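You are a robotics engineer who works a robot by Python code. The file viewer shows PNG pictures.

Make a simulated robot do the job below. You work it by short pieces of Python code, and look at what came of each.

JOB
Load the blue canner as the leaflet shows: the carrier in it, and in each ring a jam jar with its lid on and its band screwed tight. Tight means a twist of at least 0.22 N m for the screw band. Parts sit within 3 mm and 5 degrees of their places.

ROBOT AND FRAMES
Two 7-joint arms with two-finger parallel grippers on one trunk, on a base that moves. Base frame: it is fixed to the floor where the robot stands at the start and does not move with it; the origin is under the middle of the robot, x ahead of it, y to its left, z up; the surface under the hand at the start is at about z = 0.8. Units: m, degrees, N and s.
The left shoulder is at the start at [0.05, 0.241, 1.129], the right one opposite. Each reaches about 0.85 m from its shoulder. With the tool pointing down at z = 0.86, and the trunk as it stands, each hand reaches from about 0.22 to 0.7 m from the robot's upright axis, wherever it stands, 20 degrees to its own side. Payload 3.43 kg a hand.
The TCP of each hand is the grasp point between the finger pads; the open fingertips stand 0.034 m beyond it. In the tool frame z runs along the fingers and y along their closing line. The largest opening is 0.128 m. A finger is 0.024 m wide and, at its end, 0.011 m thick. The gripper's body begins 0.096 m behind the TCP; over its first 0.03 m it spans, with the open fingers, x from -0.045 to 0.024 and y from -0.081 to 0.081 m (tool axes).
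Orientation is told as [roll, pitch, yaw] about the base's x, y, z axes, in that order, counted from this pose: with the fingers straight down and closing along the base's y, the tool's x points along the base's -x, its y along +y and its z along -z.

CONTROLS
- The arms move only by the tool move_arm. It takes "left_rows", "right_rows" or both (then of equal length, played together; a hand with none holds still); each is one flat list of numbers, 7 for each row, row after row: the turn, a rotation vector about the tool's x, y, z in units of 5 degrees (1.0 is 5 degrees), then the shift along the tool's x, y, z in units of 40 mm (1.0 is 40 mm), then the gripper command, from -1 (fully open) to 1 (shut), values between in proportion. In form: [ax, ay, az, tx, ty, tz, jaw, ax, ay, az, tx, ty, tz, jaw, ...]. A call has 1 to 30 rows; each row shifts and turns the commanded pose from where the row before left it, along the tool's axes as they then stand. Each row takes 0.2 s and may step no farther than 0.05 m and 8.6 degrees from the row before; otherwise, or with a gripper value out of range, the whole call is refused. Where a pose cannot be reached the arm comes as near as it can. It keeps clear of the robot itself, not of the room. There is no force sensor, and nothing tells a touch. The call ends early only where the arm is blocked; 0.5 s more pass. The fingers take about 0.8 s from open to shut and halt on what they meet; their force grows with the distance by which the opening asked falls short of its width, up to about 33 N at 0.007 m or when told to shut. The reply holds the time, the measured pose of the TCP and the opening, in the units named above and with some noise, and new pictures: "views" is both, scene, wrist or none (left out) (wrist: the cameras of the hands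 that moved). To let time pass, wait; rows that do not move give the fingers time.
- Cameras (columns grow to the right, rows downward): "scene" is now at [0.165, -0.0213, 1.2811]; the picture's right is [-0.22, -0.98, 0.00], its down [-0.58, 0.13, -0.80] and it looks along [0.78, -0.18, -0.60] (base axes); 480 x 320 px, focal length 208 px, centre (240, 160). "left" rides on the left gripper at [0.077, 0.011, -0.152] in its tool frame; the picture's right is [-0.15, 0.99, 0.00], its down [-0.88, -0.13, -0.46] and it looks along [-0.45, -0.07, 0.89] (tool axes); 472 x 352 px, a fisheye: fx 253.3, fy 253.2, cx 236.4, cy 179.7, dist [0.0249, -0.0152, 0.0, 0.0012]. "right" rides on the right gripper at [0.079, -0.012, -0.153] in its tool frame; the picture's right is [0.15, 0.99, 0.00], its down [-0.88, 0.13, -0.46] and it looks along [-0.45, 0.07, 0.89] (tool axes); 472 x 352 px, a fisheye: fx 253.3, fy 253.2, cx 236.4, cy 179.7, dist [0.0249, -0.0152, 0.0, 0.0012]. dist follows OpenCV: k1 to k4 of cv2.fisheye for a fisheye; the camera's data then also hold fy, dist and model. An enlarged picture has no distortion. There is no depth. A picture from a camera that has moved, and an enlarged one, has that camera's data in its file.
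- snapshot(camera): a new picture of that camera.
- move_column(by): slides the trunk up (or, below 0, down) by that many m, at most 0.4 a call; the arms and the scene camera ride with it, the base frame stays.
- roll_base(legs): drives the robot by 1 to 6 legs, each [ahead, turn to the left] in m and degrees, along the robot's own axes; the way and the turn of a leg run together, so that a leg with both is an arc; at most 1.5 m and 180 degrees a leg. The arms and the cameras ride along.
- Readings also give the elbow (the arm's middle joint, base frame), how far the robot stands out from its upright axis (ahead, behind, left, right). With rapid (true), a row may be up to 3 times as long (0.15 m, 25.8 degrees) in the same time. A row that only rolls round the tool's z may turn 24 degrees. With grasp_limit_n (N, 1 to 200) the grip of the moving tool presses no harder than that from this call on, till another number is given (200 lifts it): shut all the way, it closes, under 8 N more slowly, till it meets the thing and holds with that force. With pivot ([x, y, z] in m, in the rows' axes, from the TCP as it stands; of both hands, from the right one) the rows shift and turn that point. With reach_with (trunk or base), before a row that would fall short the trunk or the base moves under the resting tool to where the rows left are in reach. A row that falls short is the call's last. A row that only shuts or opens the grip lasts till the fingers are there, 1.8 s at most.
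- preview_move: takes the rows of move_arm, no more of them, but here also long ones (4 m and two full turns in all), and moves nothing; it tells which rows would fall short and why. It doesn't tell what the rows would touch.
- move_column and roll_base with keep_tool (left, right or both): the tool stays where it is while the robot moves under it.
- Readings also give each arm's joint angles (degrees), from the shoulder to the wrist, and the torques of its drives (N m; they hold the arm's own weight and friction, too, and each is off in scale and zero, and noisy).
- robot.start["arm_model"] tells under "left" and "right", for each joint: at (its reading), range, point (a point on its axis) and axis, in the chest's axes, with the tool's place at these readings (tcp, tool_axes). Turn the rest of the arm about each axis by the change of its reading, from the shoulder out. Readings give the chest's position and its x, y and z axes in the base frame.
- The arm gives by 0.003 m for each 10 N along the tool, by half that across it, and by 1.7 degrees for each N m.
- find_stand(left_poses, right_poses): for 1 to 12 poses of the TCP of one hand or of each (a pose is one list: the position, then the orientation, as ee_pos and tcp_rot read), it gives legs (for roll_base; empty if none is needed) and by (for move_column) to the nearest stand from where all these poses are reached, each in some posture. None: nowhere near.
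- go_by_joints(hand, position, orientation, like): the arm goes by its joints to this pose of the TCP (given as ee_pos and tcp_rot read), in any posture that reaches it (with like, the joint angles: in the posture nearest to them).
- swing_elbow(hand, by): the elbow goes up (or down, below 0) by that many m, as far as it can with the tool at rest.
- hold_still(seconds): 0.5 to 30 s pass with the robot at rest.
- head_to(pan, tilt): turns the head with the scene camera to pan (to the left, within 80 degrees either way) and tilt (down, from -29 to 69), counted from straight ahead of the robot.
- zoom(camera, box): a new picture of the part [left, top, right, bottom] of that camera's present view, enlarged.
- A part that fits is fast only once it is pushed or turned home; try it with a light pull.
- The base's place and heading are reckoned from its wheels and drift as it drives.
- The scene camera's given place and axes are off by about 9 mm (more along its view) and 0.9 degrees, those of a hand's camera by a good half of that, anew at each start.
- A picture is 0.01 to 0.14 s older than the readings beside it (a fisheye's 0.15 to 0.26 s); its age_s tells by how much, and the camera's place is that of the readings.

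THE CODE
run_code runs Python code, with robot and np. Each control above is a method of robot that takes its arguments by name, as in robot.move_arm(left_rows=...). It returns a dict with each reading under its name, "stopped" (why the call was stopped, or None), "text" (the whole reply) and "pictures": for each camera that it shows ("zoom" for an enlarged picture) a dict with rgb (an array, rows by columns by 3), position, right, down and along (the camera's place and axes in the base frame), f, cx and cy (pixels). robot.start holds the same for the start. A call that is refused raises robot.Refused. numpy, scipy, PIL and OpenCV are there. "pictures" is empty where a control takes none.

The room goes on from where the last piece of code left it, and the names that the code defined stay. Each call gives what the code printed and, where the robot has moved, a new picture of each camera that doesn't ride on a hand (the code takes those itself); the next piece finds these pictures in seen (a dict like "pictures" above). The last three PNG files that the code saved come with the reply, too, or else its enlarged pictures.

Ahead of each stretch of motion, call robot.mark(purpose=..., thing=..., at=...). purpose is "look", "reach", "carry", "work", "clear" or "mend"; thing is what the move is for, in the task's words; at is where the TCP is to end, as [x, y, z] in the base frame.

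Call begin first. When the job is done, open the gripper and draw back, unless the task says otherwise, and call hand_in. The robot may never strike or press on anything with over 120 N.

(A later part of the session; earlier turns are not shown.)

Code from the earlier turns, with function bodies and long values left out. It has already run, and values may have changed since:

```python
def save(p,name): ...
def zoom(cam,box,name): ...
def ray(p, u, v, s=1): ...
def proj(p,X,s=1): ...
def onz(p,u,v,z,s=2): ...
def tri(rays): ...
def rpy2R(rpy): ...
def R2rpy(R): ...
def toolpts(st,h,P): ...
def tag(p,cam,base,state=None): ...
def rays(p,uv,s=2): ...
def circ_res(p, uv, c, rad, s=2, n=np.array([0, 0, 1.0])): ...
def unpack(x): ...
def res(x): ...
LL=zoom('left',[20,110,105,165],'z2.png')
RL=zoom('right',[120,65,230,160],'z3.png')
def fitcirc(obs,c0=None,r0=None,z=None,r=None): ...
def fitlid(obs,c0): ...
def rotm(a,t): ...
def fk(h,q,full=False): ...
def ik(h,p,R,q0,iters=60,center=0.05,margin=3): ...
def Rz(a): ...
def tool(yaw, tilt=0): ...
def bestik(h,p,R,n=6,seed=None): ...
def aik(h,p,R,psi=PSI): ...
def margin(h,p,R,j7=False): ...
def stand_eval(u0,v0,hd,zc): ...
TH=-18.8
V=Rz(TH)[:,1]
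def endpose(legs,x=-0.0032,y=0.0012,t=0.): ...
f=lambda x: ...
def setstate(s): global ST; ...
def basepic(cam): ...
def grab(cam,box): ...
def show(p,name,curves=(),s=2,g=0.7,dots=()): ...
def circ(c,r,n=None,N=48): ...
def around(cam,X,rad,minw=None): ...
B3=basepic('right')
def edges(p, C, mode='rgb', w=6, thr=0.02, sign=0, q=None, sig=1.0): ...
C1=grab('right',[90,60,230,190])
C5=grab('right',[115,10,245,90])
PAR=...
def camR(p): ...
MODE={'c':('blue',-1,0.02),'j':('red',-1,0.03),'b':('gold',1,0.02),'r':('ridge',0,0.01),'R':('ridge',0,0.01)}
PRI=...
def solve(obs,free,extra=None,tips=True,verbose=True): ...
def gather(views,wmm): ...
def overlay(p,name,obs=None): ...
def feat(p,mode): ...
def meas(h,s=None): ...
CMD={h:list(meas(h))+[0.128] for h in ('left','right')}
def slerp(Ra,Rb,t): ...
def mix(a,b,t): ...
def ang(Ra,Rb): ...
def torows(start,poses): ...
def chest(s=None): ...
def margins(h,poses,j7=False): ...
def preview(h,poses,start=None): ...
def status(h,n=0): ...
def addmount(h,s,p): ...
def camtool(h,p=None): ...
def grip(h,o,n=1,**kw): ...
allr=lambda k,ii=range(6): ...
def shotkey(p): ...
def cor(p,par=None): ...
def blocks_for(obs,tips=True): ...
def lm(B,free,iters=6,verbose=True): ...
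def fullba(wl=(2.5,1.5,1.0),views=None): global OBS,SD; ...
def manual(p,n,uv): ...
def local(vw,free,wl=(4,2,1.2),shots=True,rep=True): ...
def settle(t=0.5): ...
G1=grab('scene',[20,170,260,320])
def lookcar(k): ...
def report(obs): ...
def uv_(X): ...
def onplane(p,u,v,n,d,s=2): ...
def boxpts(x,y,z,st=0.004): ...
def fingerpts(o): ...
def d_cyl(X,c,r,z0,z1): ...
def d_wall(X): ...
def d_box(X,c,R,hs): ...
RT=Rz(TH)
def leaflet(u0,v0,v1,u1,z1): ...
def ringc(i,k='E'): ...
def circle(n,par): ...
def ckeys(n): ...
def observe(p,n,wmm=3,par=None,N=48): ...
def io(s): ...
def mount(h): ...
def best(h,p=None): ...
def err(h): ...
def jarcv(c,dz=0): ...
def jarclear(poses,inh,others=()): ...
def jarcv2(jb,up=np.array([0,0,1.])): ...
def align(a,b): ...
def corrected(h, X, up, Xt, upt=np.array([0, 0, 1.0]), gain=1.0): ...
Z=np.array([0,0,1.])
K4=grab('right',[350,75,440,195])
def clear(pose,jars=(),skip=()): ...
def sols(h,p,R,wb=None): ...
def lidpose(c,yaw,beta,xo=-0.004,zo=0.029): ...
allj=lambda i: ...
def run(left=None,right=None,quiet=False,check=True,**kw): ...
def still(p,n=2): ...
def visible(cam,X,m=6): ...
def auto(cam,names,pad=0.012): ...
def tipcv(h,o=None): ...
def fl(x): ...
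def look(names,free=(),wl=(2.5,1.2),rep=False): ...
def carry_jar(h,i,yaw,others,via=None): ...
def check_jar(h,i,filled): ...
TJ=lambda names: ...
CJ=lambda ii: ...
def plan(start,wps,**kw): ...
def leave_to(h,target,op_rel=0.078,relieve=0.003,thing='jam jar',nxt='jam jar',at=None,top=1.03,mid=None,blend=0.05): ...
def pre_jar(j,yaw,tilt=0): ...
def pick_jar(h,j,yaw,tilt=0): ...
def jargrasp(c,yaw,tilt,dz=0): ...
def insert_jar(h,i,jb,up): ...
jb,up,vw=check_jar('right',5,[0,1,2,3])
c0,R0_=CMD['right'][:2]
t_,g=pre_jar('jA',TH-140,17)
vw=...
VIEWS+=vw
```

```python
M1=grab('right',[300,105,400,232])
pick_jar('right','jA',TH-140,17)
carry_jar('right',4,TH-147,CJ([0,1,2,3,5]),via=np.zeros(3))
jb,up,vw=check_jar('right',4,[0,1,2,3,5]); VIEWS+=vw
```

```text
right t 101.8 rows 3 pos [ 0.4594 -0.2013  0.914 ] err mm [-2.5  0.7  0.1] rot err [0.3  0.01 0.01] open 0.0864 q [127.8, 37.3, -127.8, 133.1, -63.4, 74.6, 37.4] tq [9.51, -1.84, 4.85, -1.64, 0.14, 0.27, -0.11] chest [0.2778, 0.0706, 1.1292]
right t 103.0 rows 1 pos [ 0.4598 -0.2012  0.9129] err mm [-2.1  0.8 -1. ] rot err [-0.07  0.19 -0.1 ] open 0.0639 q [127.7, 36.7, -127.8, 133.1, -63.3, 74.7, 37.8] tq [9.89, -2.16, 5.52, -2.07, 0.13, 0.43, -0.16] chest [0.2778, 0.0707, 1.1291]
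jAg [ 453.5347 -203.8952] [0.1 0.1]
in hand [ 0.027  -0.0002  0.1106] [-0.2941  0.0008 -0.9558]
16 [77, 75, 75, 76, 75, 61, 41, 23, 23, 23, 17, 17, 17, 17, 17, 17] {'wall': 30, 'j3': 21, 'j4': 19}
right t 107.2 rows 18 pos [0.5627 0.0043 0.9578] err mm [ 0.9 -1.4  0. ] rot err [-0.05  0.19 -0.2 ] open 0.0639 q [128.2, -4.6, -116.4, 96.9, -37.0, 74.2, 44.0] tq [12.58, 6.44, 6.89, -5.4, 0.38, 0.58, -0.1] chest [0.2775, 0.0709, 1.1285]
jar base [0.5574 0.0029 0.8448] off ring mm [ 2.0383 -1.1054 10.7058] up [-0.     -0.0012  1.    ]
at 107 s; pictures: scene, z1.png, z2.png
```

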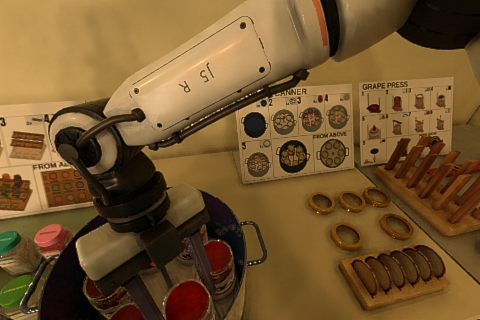

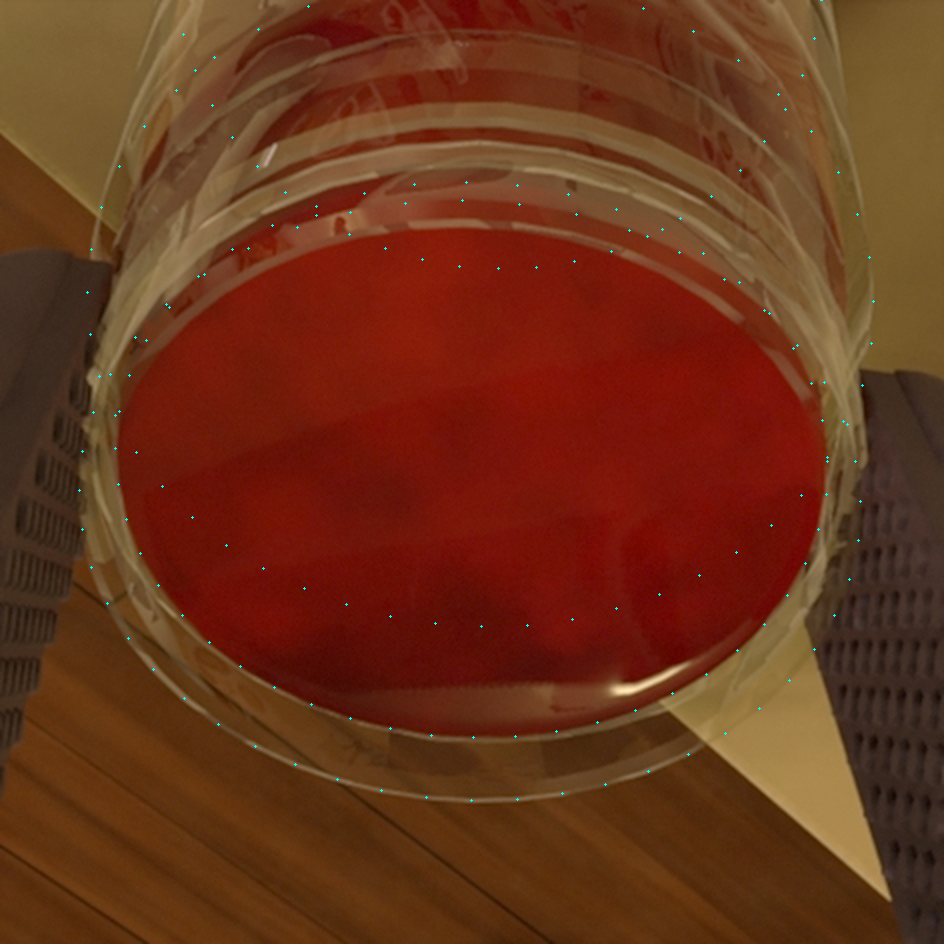

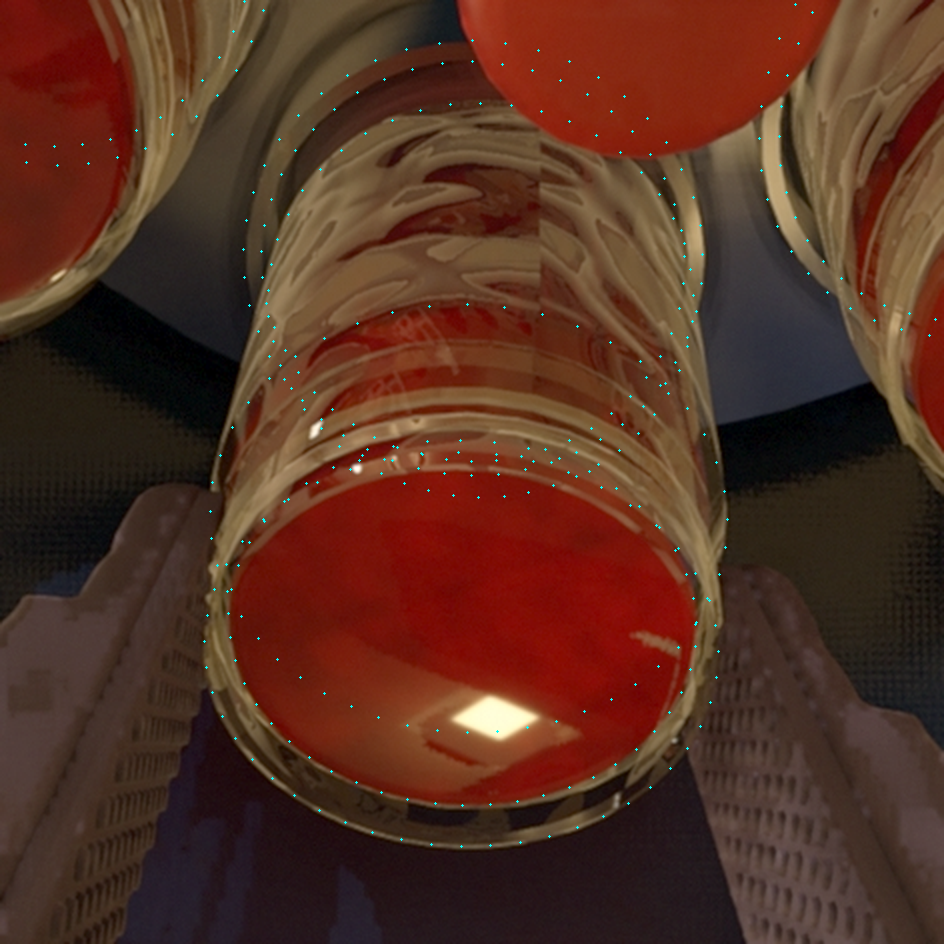

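```python
insert_jar('right',4,jb,up)
M2=grab('scene',[335,232,460,315]); M3=grab('scene',[360,125,480,245])
show(M1,'z1.png');show(M2,'z2.png');show(M3,'z3.png')
```

```text
right t 108.4 rows 4 pos [0.5605 0.0068 0.9384] err mm [ 0.7 -0.1  0.4] rot err [-0.01  0.19 -0.2 ] open 0.0639 q [126.5, -5.7, -117.7, 97.9, -38.4, 71.4, 44.9] tq [12.31, 7.0, 6.79, -4.99, 0.38, 0.55, -0.22] chest [0.2775, 0.0709, 1.1285]
right t 109.5 rows 3 pos [0.5597 0.0064 0.9248] err mm [-0.1 -0.5  0.4] rot err [-0.1   0.17 -0.17] open 0.0639 q [125.3, -6.5, -118.6, 97.9, -39.3, 70.1, 45.1] tq [12.54, 6.3, 6.97, -4.59, 0.41, 0.2, -0.2] chest [0.2775, 0.0709, 1.1285]
jar base [0.553  0.0046 0.8111]
at 109 s; pictures: scene, z1.png, z2.png, z3.png
```

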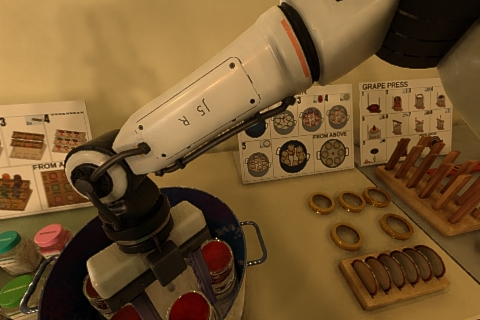

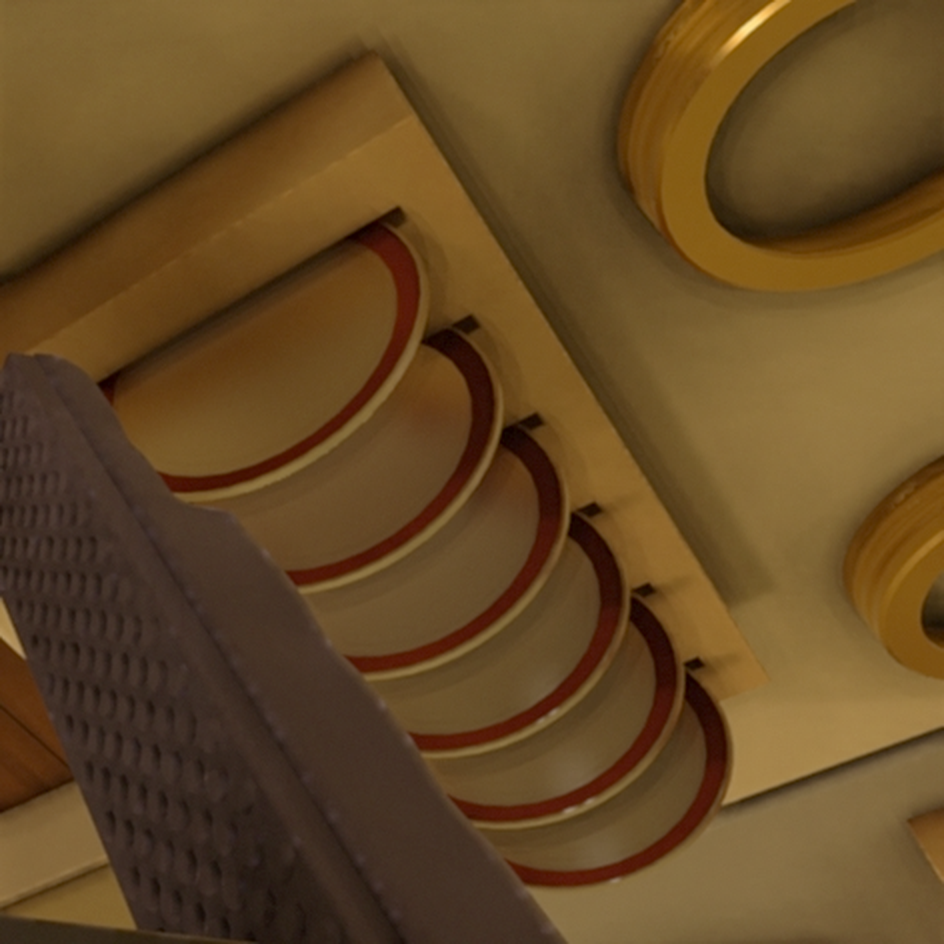

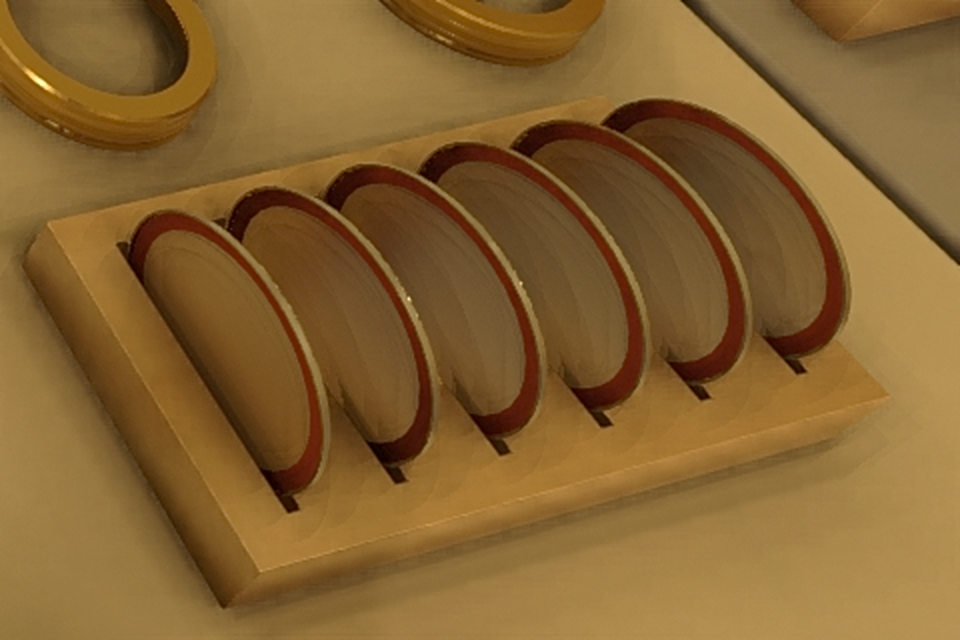

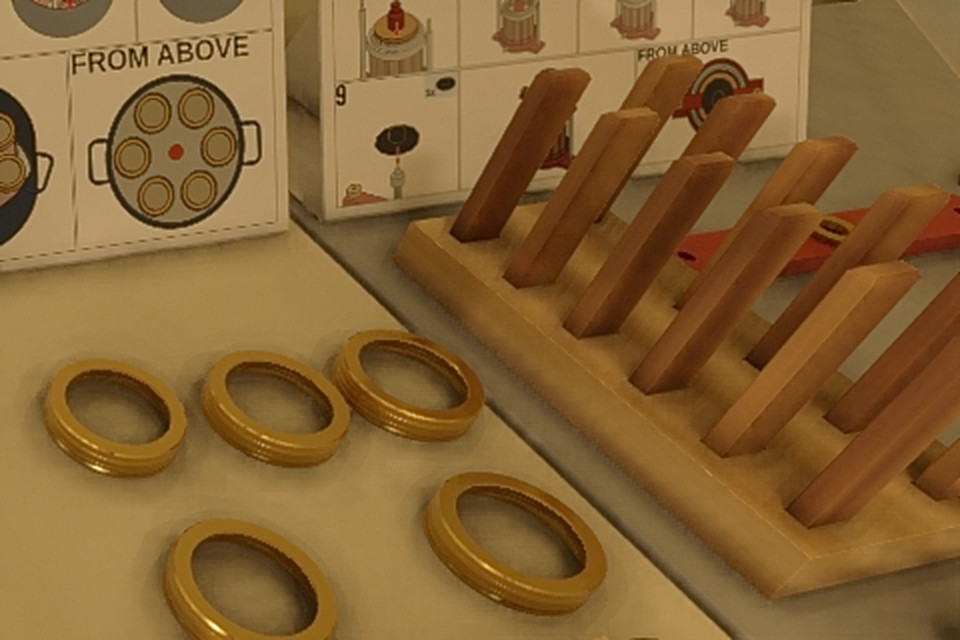

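```python
print('rack corners',[uv_(onz(cor(M2),u,v,0.825)) for u,v in [(48,222),(260,572),(890,398),(603,97)]])
print(tri([ray(cor(M2),48,222,2),ray(cor(M1),415,116,2),ray(cor(C1),920,248,2)]),tri([ray(cor(M2),603,97,2),ray(cor(M1),766,683,2),ray(cor(C1),314,162,2)]))
print('stave base',[uv_(onz(cor(M3),u,v,0.825)) for u,v in [(812,560),(412,222),(808,526),(724,456)]])
for u,v in [(880,268),(790,208),(700,158),(628,114)]: print('stave top',uv_(onplane(M3,u,v,V,-0.50)))
print('black cap',[uv_(onz(cor(B3),u,v,z_)) for u,v,z_ in [(110,82,0.81),(78,82,0.81),(143,82,.81),(110,42,.81),(110,123,.81),(97,82,0.84)]])
N1=None
_circle2=circle
PAR['lg']=np.array([0.0295,0.0335,0.0025])  # seal inner radius, outer radius, thickness
def lidframe(k,par):
    x=par[k]; n=np.array(LN0[k]); e1=np.cross(n,[0.3,0.2,0.9]) if abs(n[2])<0.8 else np.cross(n,[0,1.,0]); e1/=np.linalg.norm(e1); e2=np.cross(n,e1)
    nn=n+x[3]*e1+x[4]*e2; return x[:3],nn/np.linalg.norm(nn)
def circle(n,par):
    if n[0] in 'sut':
        c,nn=lidframe('L'+n[1:],par); g=par['lg']
        if n[0]=='s': return c-nn*g[2]/2,g[0],nn
        if n[0]=='u': return c-nn*g[2]/2,g[1],nn
        return c+nn*g[2]/2,g[1],nn
    return _circle2(n,par)
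_ck2=ckeys
def ckeys(n): return ['L'+n[1:],'lg'] if n[0] in 'sut' else _ck2(n)
MODE.update({'s':('green',-1,0.04),'u':('green',1,0.04),'t':('rgb',0,0.02)})
LN0={}
for k in range(6):
    LN0['L%d'%k]=-V; PAR['L%d'%k]=np.r_[RT@np.array([0.5365,-0.3205+0.0318*k,0.8385]),0,0]
cv=[circ(*circle(a+str(k),PAR)) for k in range(6) for a in 's']
show(M1,'z1.png',cv);show(M2,'z2.png',cv);show(C5,'z3.png',cv)
```

```text
rack corners [array([ 0.5822, -0.14  ,  0.825 ]), array([ 0.4926, -0.1399,  0.825 ]), array([ 0.4934, -0.3351,  0.825 ]), array([ 0.5828, -0.3345,  0.825 ])]
(array([ 0.5057, -0.3187,  0.8273]), array([0.0002, 0.0004, 0.0003])) (array([ 0.4439, -0.5041,  0.8259]), array([0.0004, 0.0006, 0.0006]))
stave base [array([ 0.5966, -0.4677,  0.825 ]), array([ 0.8614, -0.4664,  0.825 ]), array([ 0.6128, -0.4855,  0.825 ]), array([ 0.6572, -0.4858,  0.825 ])]
stave top [ 0.666 -0.5    0.946]
stave top [ 0.71  -0.5    0.948]
stave top [ 0.7571 -0.5     0.9457]
stave top [ 0.801  -0.5     0.9456]
black cap [array([ 0.5138, -0.5398,  0.81  ]), array([ 0.5086, -0.5925,  0.81  ]), array([ 0.5177, -0.4905,  0.81  ]), array([ 0.4659, -0.5439,  0.81  ]), array([ 0.5622, -0.5379,  0.81  ]), array([ 0.5137, -0.5352,  0.84  ])]
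at 109 s; pictures: z1.png, z2.png, z3.png
```

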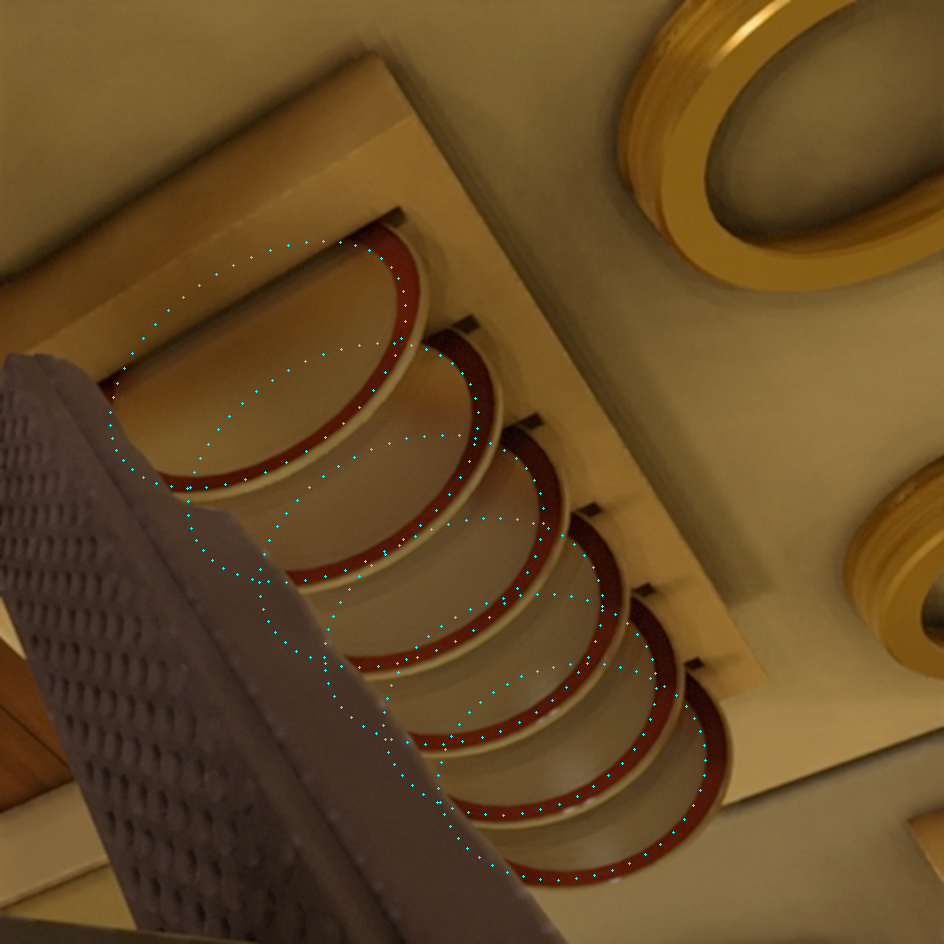

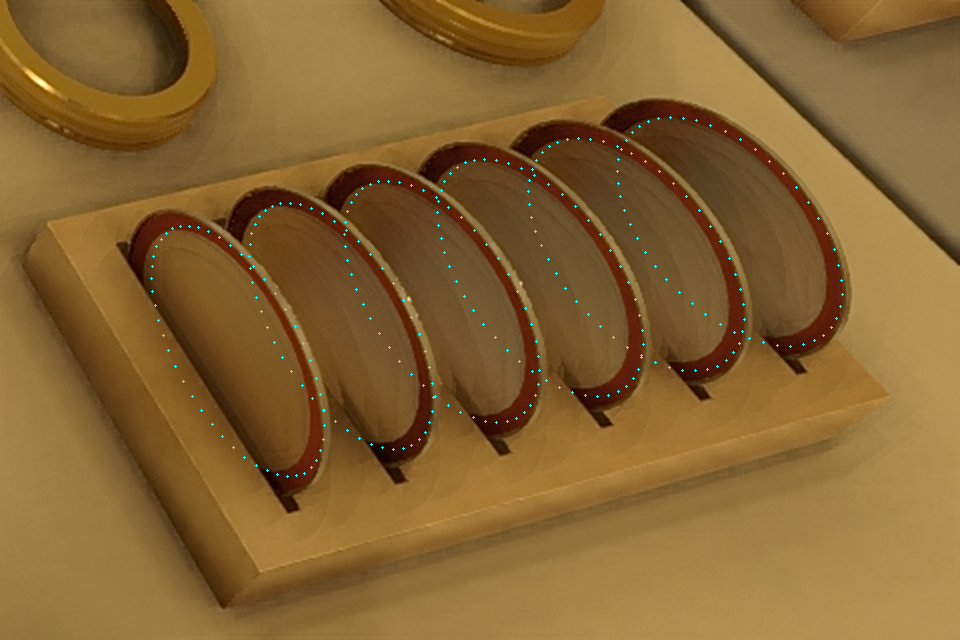

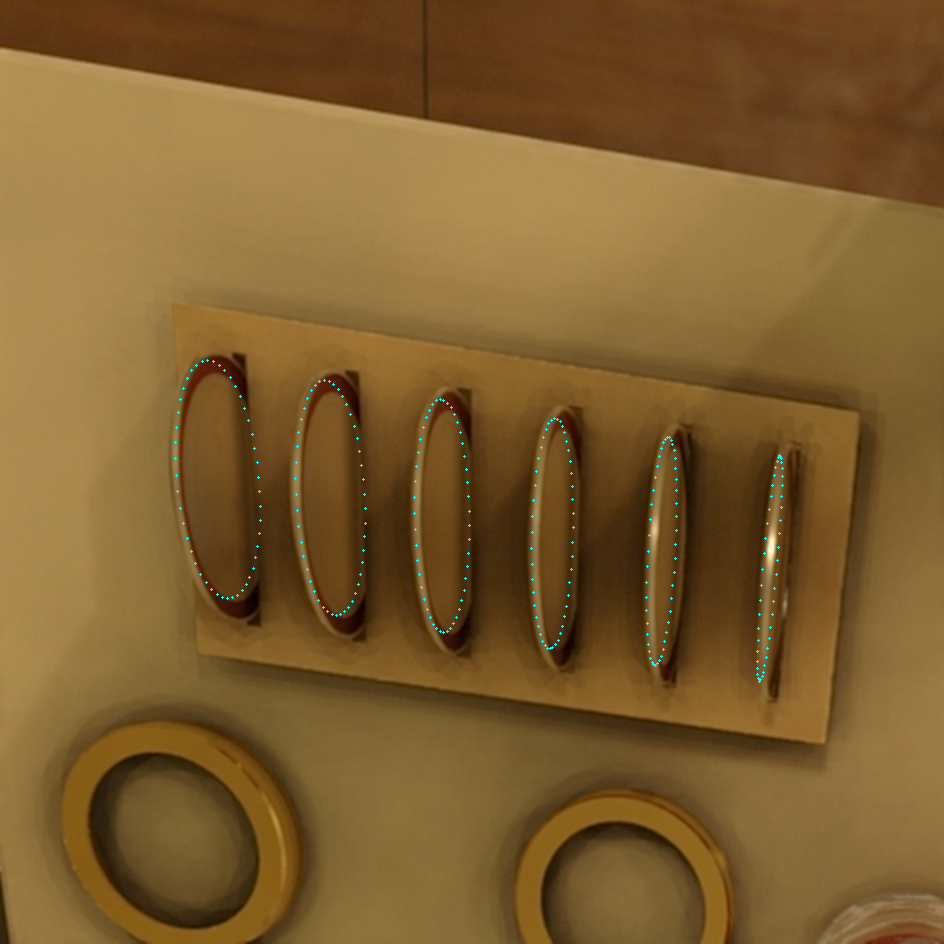

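```python
_obs2=observe
def observe(p,n,wmm=3,par=None,N=48):
    if n[0] in 'sut':
        par=par or PAR; cc=circle(n,par); q=cor(p,par); pxmm=p['f']/np.linalg.norm(cc[0]-q['position'])/1000
        m,sg,thr=MODE[n[0]]; uv=edges(p,circ(*cc,N=72),m,w=max(1.5,wmm*pxmm),thr=thr,sign=sg,q=q)
        if len(uv) and len(n)==2:
            d=rays(q,uv); X=q['position']+d*(((cc[0]-q['position'])@cc[2])/(d@cc[2]))[:,None]; uv=uv[X[:,2]>0.831]
        return uv
    return _obs2(p,n,wmm,par,N)
for k in range(6):
    PAR['L%d'%k]=np.r_[RT@np.array([0.5375,-0.3180+0.032*k,0.8385]),0,0]; PRI['L%d'%k]=(PAR['L%d'%k].copy(),np.array([.004,.004,.004,.05,.05]))
PRI['lg']=(np.array([0.0285,0.033,0.0025]),np.array([0.002,0.002,0.0001])); PAR['lg']=PRI['lg'][0].copy()
sl=' '.join('s%d u%d'%(k,k) for k in range(6))
LV=[(M1,sl),(M2,sl),(C5,'s0 s1 s2 u0 u1 u2'),(LL,sl),(RL,'s0 s1 u0 u1')]
for wmm in (2,1.2,0.8):
    ob=gather(LV,wmm); sd=lm(blocks_for(ob,tips=False),['L%d'%k for k in range(6)]+['lg'],iters=5)
for k in range(6):
    c,nn=lidframe('L%d'%k,PAR); print(k,uv_(c),uv_(nn),sd['L%d'%k]*1000)
print(PAR['lg'])
cv=[circ(*circle(a+str(k),PAR)) for k in range(6) for a in 'su']
show(M1,'z1.png',cv);show(M2,'z2.png',cv);show(C5,'z3.png',cv)
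```

```text
cost 249.8 step 0.00009
cost 206.3 step 0.00000
cost 185.9 step 0.00000
0 [ 0.5381 -0.3182  0.8392] [ 0.0045 -1.     -0.0006] [0.0783 0.1677 0.1414 3.8183 6.6338]
1 [ 0.5379 -0.2863  0.8392] [ 0.0061 -1.      0.0018] [0.0728 0.1496 0.1461 3.4398 6.0957]
2 [ 0.5378 -0.2545  0.8392] [ 0.0071 -1.      0.0025] [0.0822 0.1735 0.1746 4.0316 7.2703]
3 [ 0.5376 -0.2228  0.8389] [ 0.0029 -1.      0.0018] [ 0.1036  0.2773  0.3161  5.6581 11.0672]
4 [ 0.5374 -0.1907  0.8391] [ 0.0013 -1.     -0.0003] [ 0.0973  0.2529  0.3426  5.1223 10.4012]
5 [ 0.5371 -0.1587  0.8391] [ 0.0046 -1.      0.0011] [0.0962 0.2314 0.322  4.8615 9.3799]
[0.0284 0.0326 0.0025]
at 109 s; pictures: z1.png, z2.png, z3.png
```

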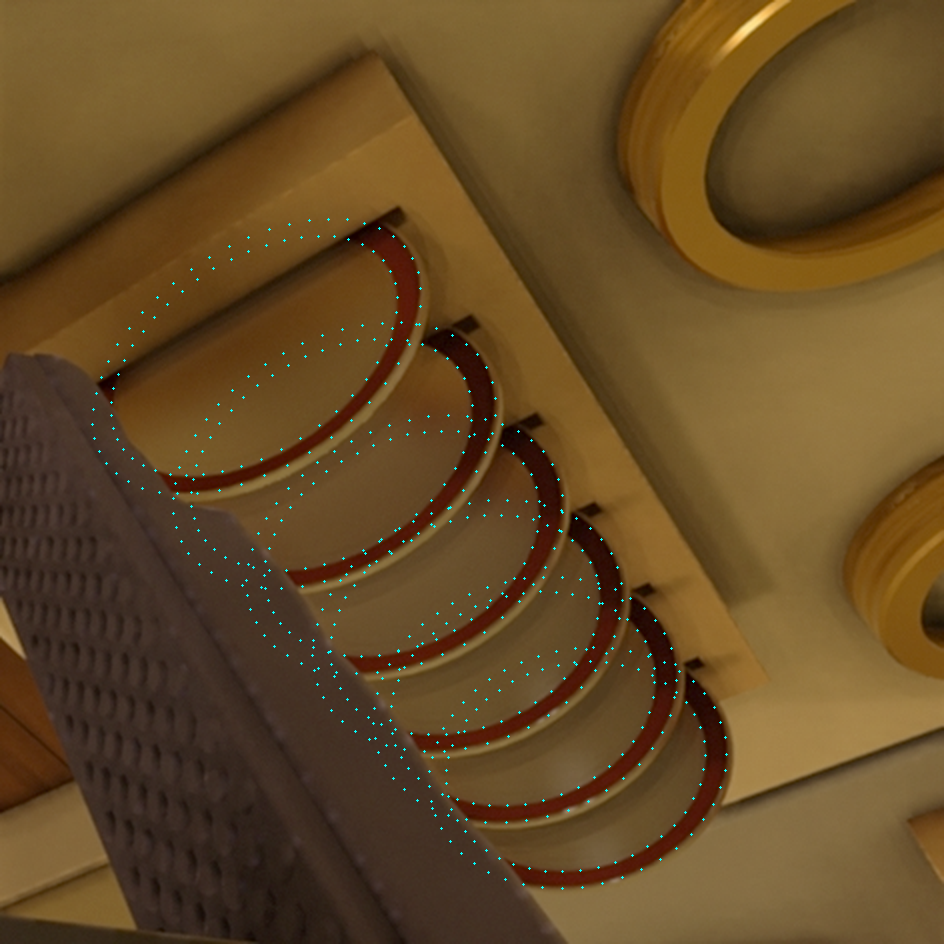

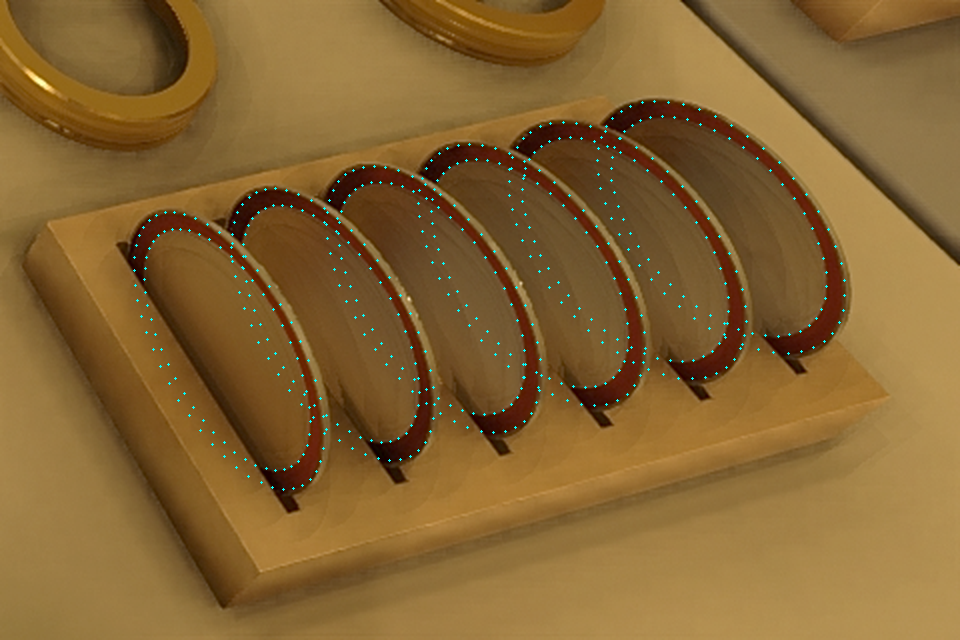

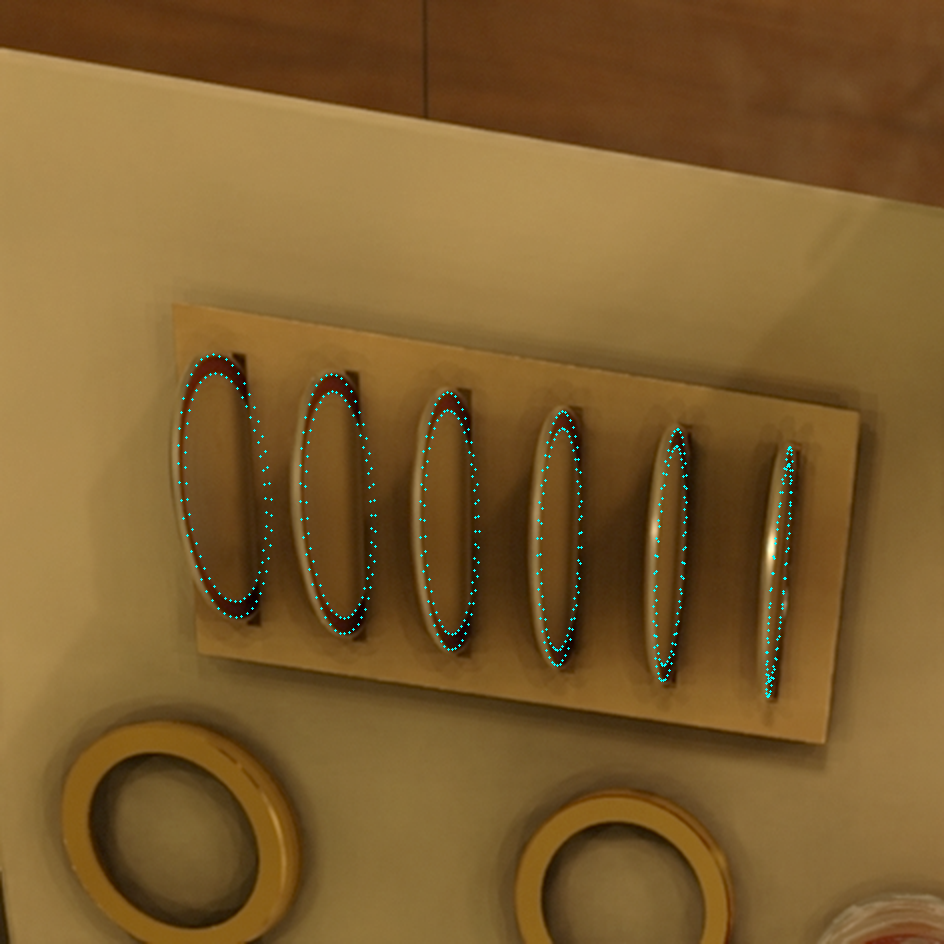

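```python
def boxedges(x,y,z,st=0.003):
    X=boxpts(x,y,z,st); on=sum((np.isclose(X[:,i],b[0])|np.isclose(X[:,i],b[1])).astype(int) for i,b in enumerate((x,y,z))); return X[on>=2]
BE=[boxedges((-0.02,0.02),(-0.081,0.081),(-0.112,-0.096)),boxedges((-0.022,0.022),(-0.07,0.07),(-0.155,-0.112))]
p_,R_=meas('right'); N1=grab('scene',[50,130,230,320]); show(N1,'z1.png',[p_+b@R_.T for b in BE])
p2_,R2_=meas('left',K4['st']); show(K4,'z2.png',[p2_+b@R2_.T for b in BE])
p2_,R2_=meas('left',G1['st']); show(G1,'z3.png',[p2_+b@R2_.T for b in BE])
print('first stave',[uv_(onz(cor(M3),u,v,0.826)) for u,v in [(808,526),(788,508),(850,520)]])
```

```text
first stave [array([ 0.6123, -0.4841,  0.826 ]), array([ 0.623, -0.485,  0.826]), array([ 0.611 , -0.5084,  0.826 ])]
at 109 s; pictures: z1.png, z2.png, z3.png
```

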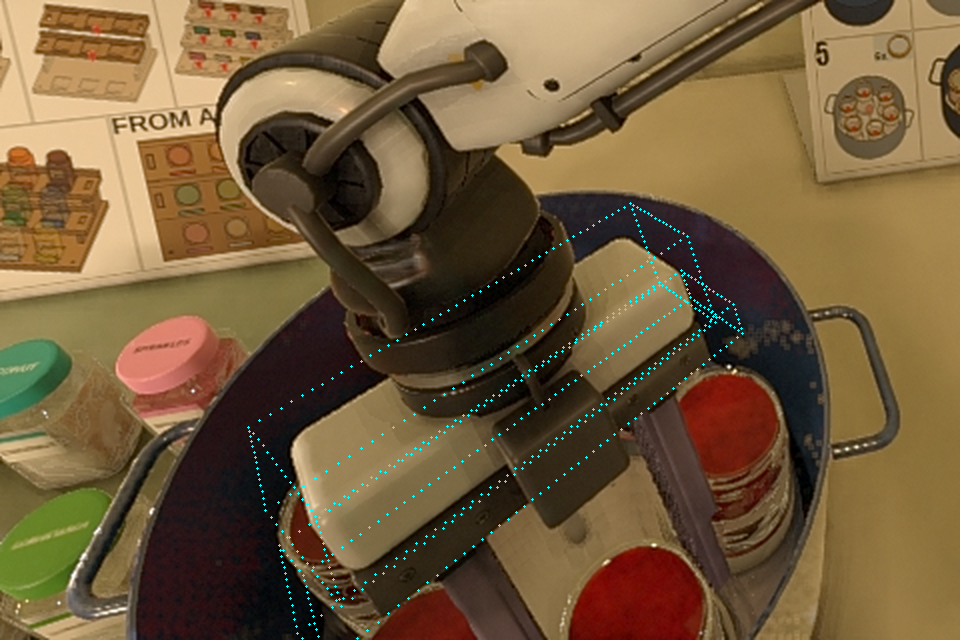

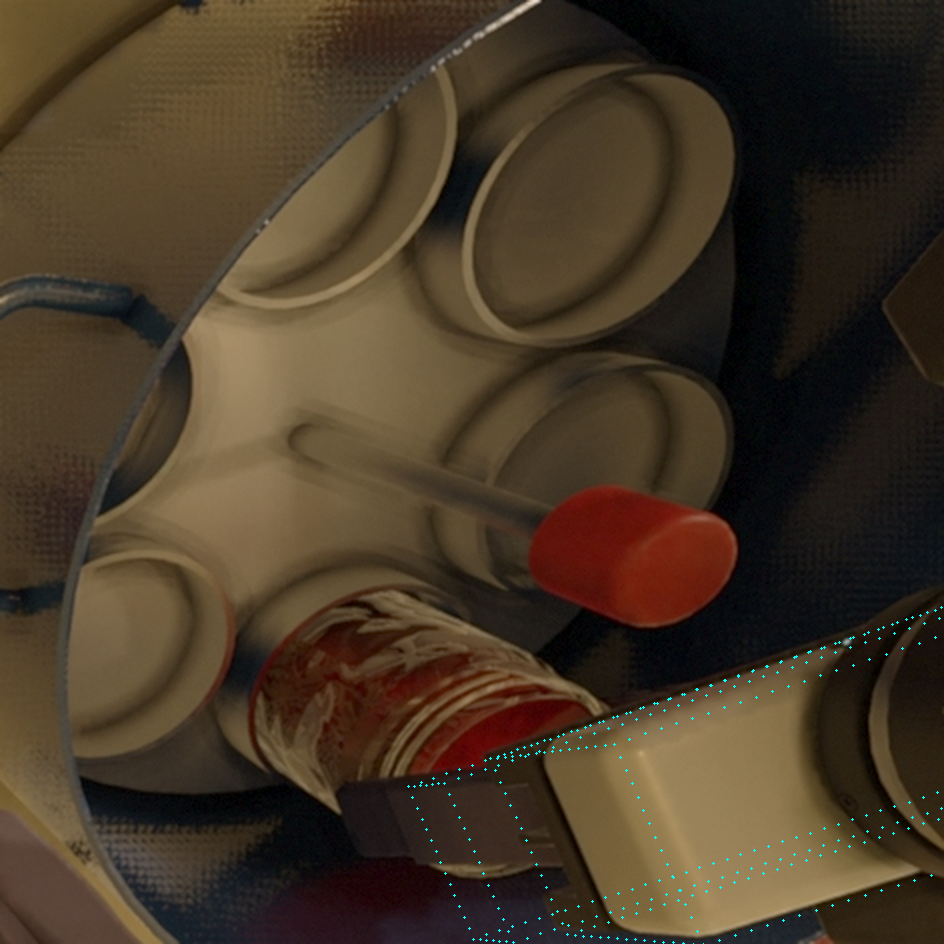

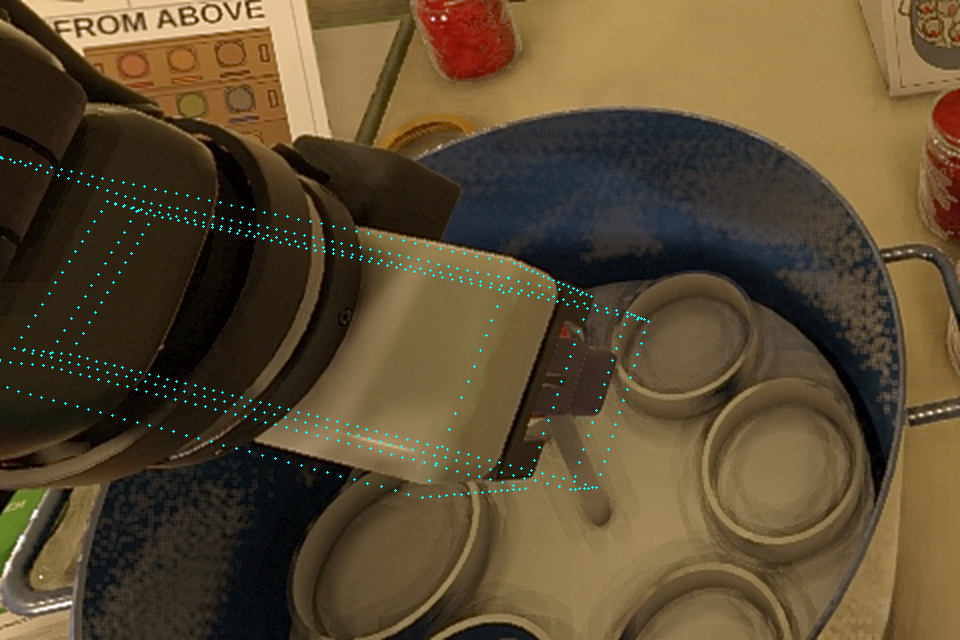

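```python
BODY=np.concatenate([boxpts((-0.024,0.024),(-0.081,0.081),(-0.112,-0.096),0.006),boxpts((-0.024,0.024),(-0.073,0.073),(-0.14,-0.112),0.006),boxpts((-0.047,-0.02),(-0.022,0.022),(-0.145,-0.096),0.008),boxpts((0.02,0.11),(-0.035,0.035),(-0.2,-0.135),0.012),boxpts((-0.04,0.04),(-0.04,0.04),(-0.2,-0.14),0.015),boxpts((-0.05,0.05),(-0.05,0.05),(-0.285,-0.2),0.02)])
STAVE=(RT@np.array([0.74,-0.56,0.873]),RT,np.array([0.129,0.076,0.075])); RACK=(RT@np.array([0.5378,-0.2374,0.813]),RT,np.array([0.045,0.0975,0.013])); CAP=RT@np.array([0.514,-0.54,0])
_clear1=clear
def clear(pose,jars=(),skip=()):
    d=_clear1(pose,jars,skip); p,R,o=pose; X=p+np.r_[fingerpts(o),BODY]@R.T
    for k,v in [('stave',d_box(X,*STAVE)),('rack',d_box(X,*RACK)),('cap',d_cyl(X,CAP,0.05,0.8,0.86))]:
        if v<0.04 and k not in skip: d[k]=int(v*1000)
    return d
AL=60; CP=np.array([-0.004,0,0.0285])
def lidgrasp(k):
    R=tool(TH-90,-AL); return PAR['L%d'%k][:3]-R@CP,R
def lidplace(i,da,dz=0):
    a=np.degrees(PAR['carF'][2])+60*i; R=tool(a+da,90-AL); return np.r_[PAR['j%d'%i][:2],0.9112+dz]-R@CP,R
PAR['j4']=np.r_[ringc(4,'F')[:2],0.0122]
def yawpath(pose_a,pose_b,ya,yb,ta,tb,o,n=4,z=None):
    out=[]
    for t in np.linspace(0,1,n+1)[1:]:
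        out.append((pose_a+(pose_b-pose_a)*t,tool(ya+(yb-ya)*t,ta+(tb-ta)*t),o,0.08))
    return out
c0,R0_=CMD['right'][:2]; g,Rg=lidgrasp(0)
print(clear((g,Rg,0.084)))
p1=plan(CMD['right'],[(np.r_[c0[:2],1.05],R0_,0.078,0.04),(g+0.13*Z,Rg,0.086,0.06),(g+0.04*Z,Rg,0.086)])
print(len(p1),preview('right',p1),[clear(x) for x in p1])
for i,da in [(5,15),(0,15),(4,-15)]:
    t,Rt=lidplace(i,da)
    p2=plan((g,Rg,0),[(g+0.12*Z,Rg,0,0.05),(np.r_[t[:2],1.05],Rt,0,0.03),(t,Rt,0)])
    print(i,len(p2),preview('right',p1+[(g,Rg,0.086)]+p2))
```

```text
{'table': 30, 'stave': 9, 'rack': 3, 'cap': 24}
19 every row is in reach [{'wall': 35}, {'wall': 33}, {'wall': 38}, {}, {}, {}, {}, {}, {}, {}, {}, {}, {}, {}, {}, {}, {}, {'stave': 17}, {'stave': 9}]
5 19 every row is in reach
0 22 every row is in reach
4 22 every row is in reach
at 109 s; pictures: scene
```

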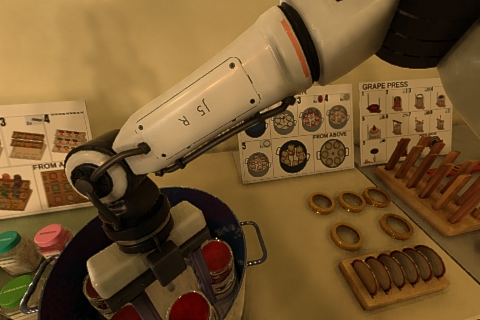

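```python
robot.mark(purpose='clear',thing='jam jar',at=fl(np.r_[c0[:2],1.05]))
run(right=[(c0+0.0005*Z,R0_,0.078)],quiet=True)
p1=plan(CMD['right'],[(np.r_[c0[:2],1.05],R0_,0.078,0.04),(g+0.13*Z,Rg,0.086,0.06),(g+0.04*Z,Rg,0.086)],vend=0.2)
robot.mark(purpose='reach',thing='lid',at=fl(g))
run(right=still(p1,1))
s=robot.head_to(pan=-11,tilt=54); setstate(s); settle()
show(basepic('right'),'z1.png'); N2=around('right',PAR['L0'][:3],0.05); show(N2,'z2.png',[circ(*circle('t0',PAR))]); N3=around('scene',PAR['L0'][:3]+[0,0,0.02],0.07); show(N3,'z3.png',[circ(*circle('s0',PAR))]+tipcv('right'))
```

```text
right t 114.4 rows 20 pos [ 0.3982 -0.4952  0.8965] err mm [-1.3  0.9 -0.5] rot err [ 0.06 -0.13 -0.07] open 0.0862 q [114.3, 91.6, -137.4, 65.3, -29.2, 101.4, -122.9] tq [5.85, -8.47, 6.95, -0.52, 0.65, 0.62, -0.14] chest [0.2778, 0.0716, 1.1326]
at 116 s; pictures: scene, z1.png, z2.png, z3.png
```

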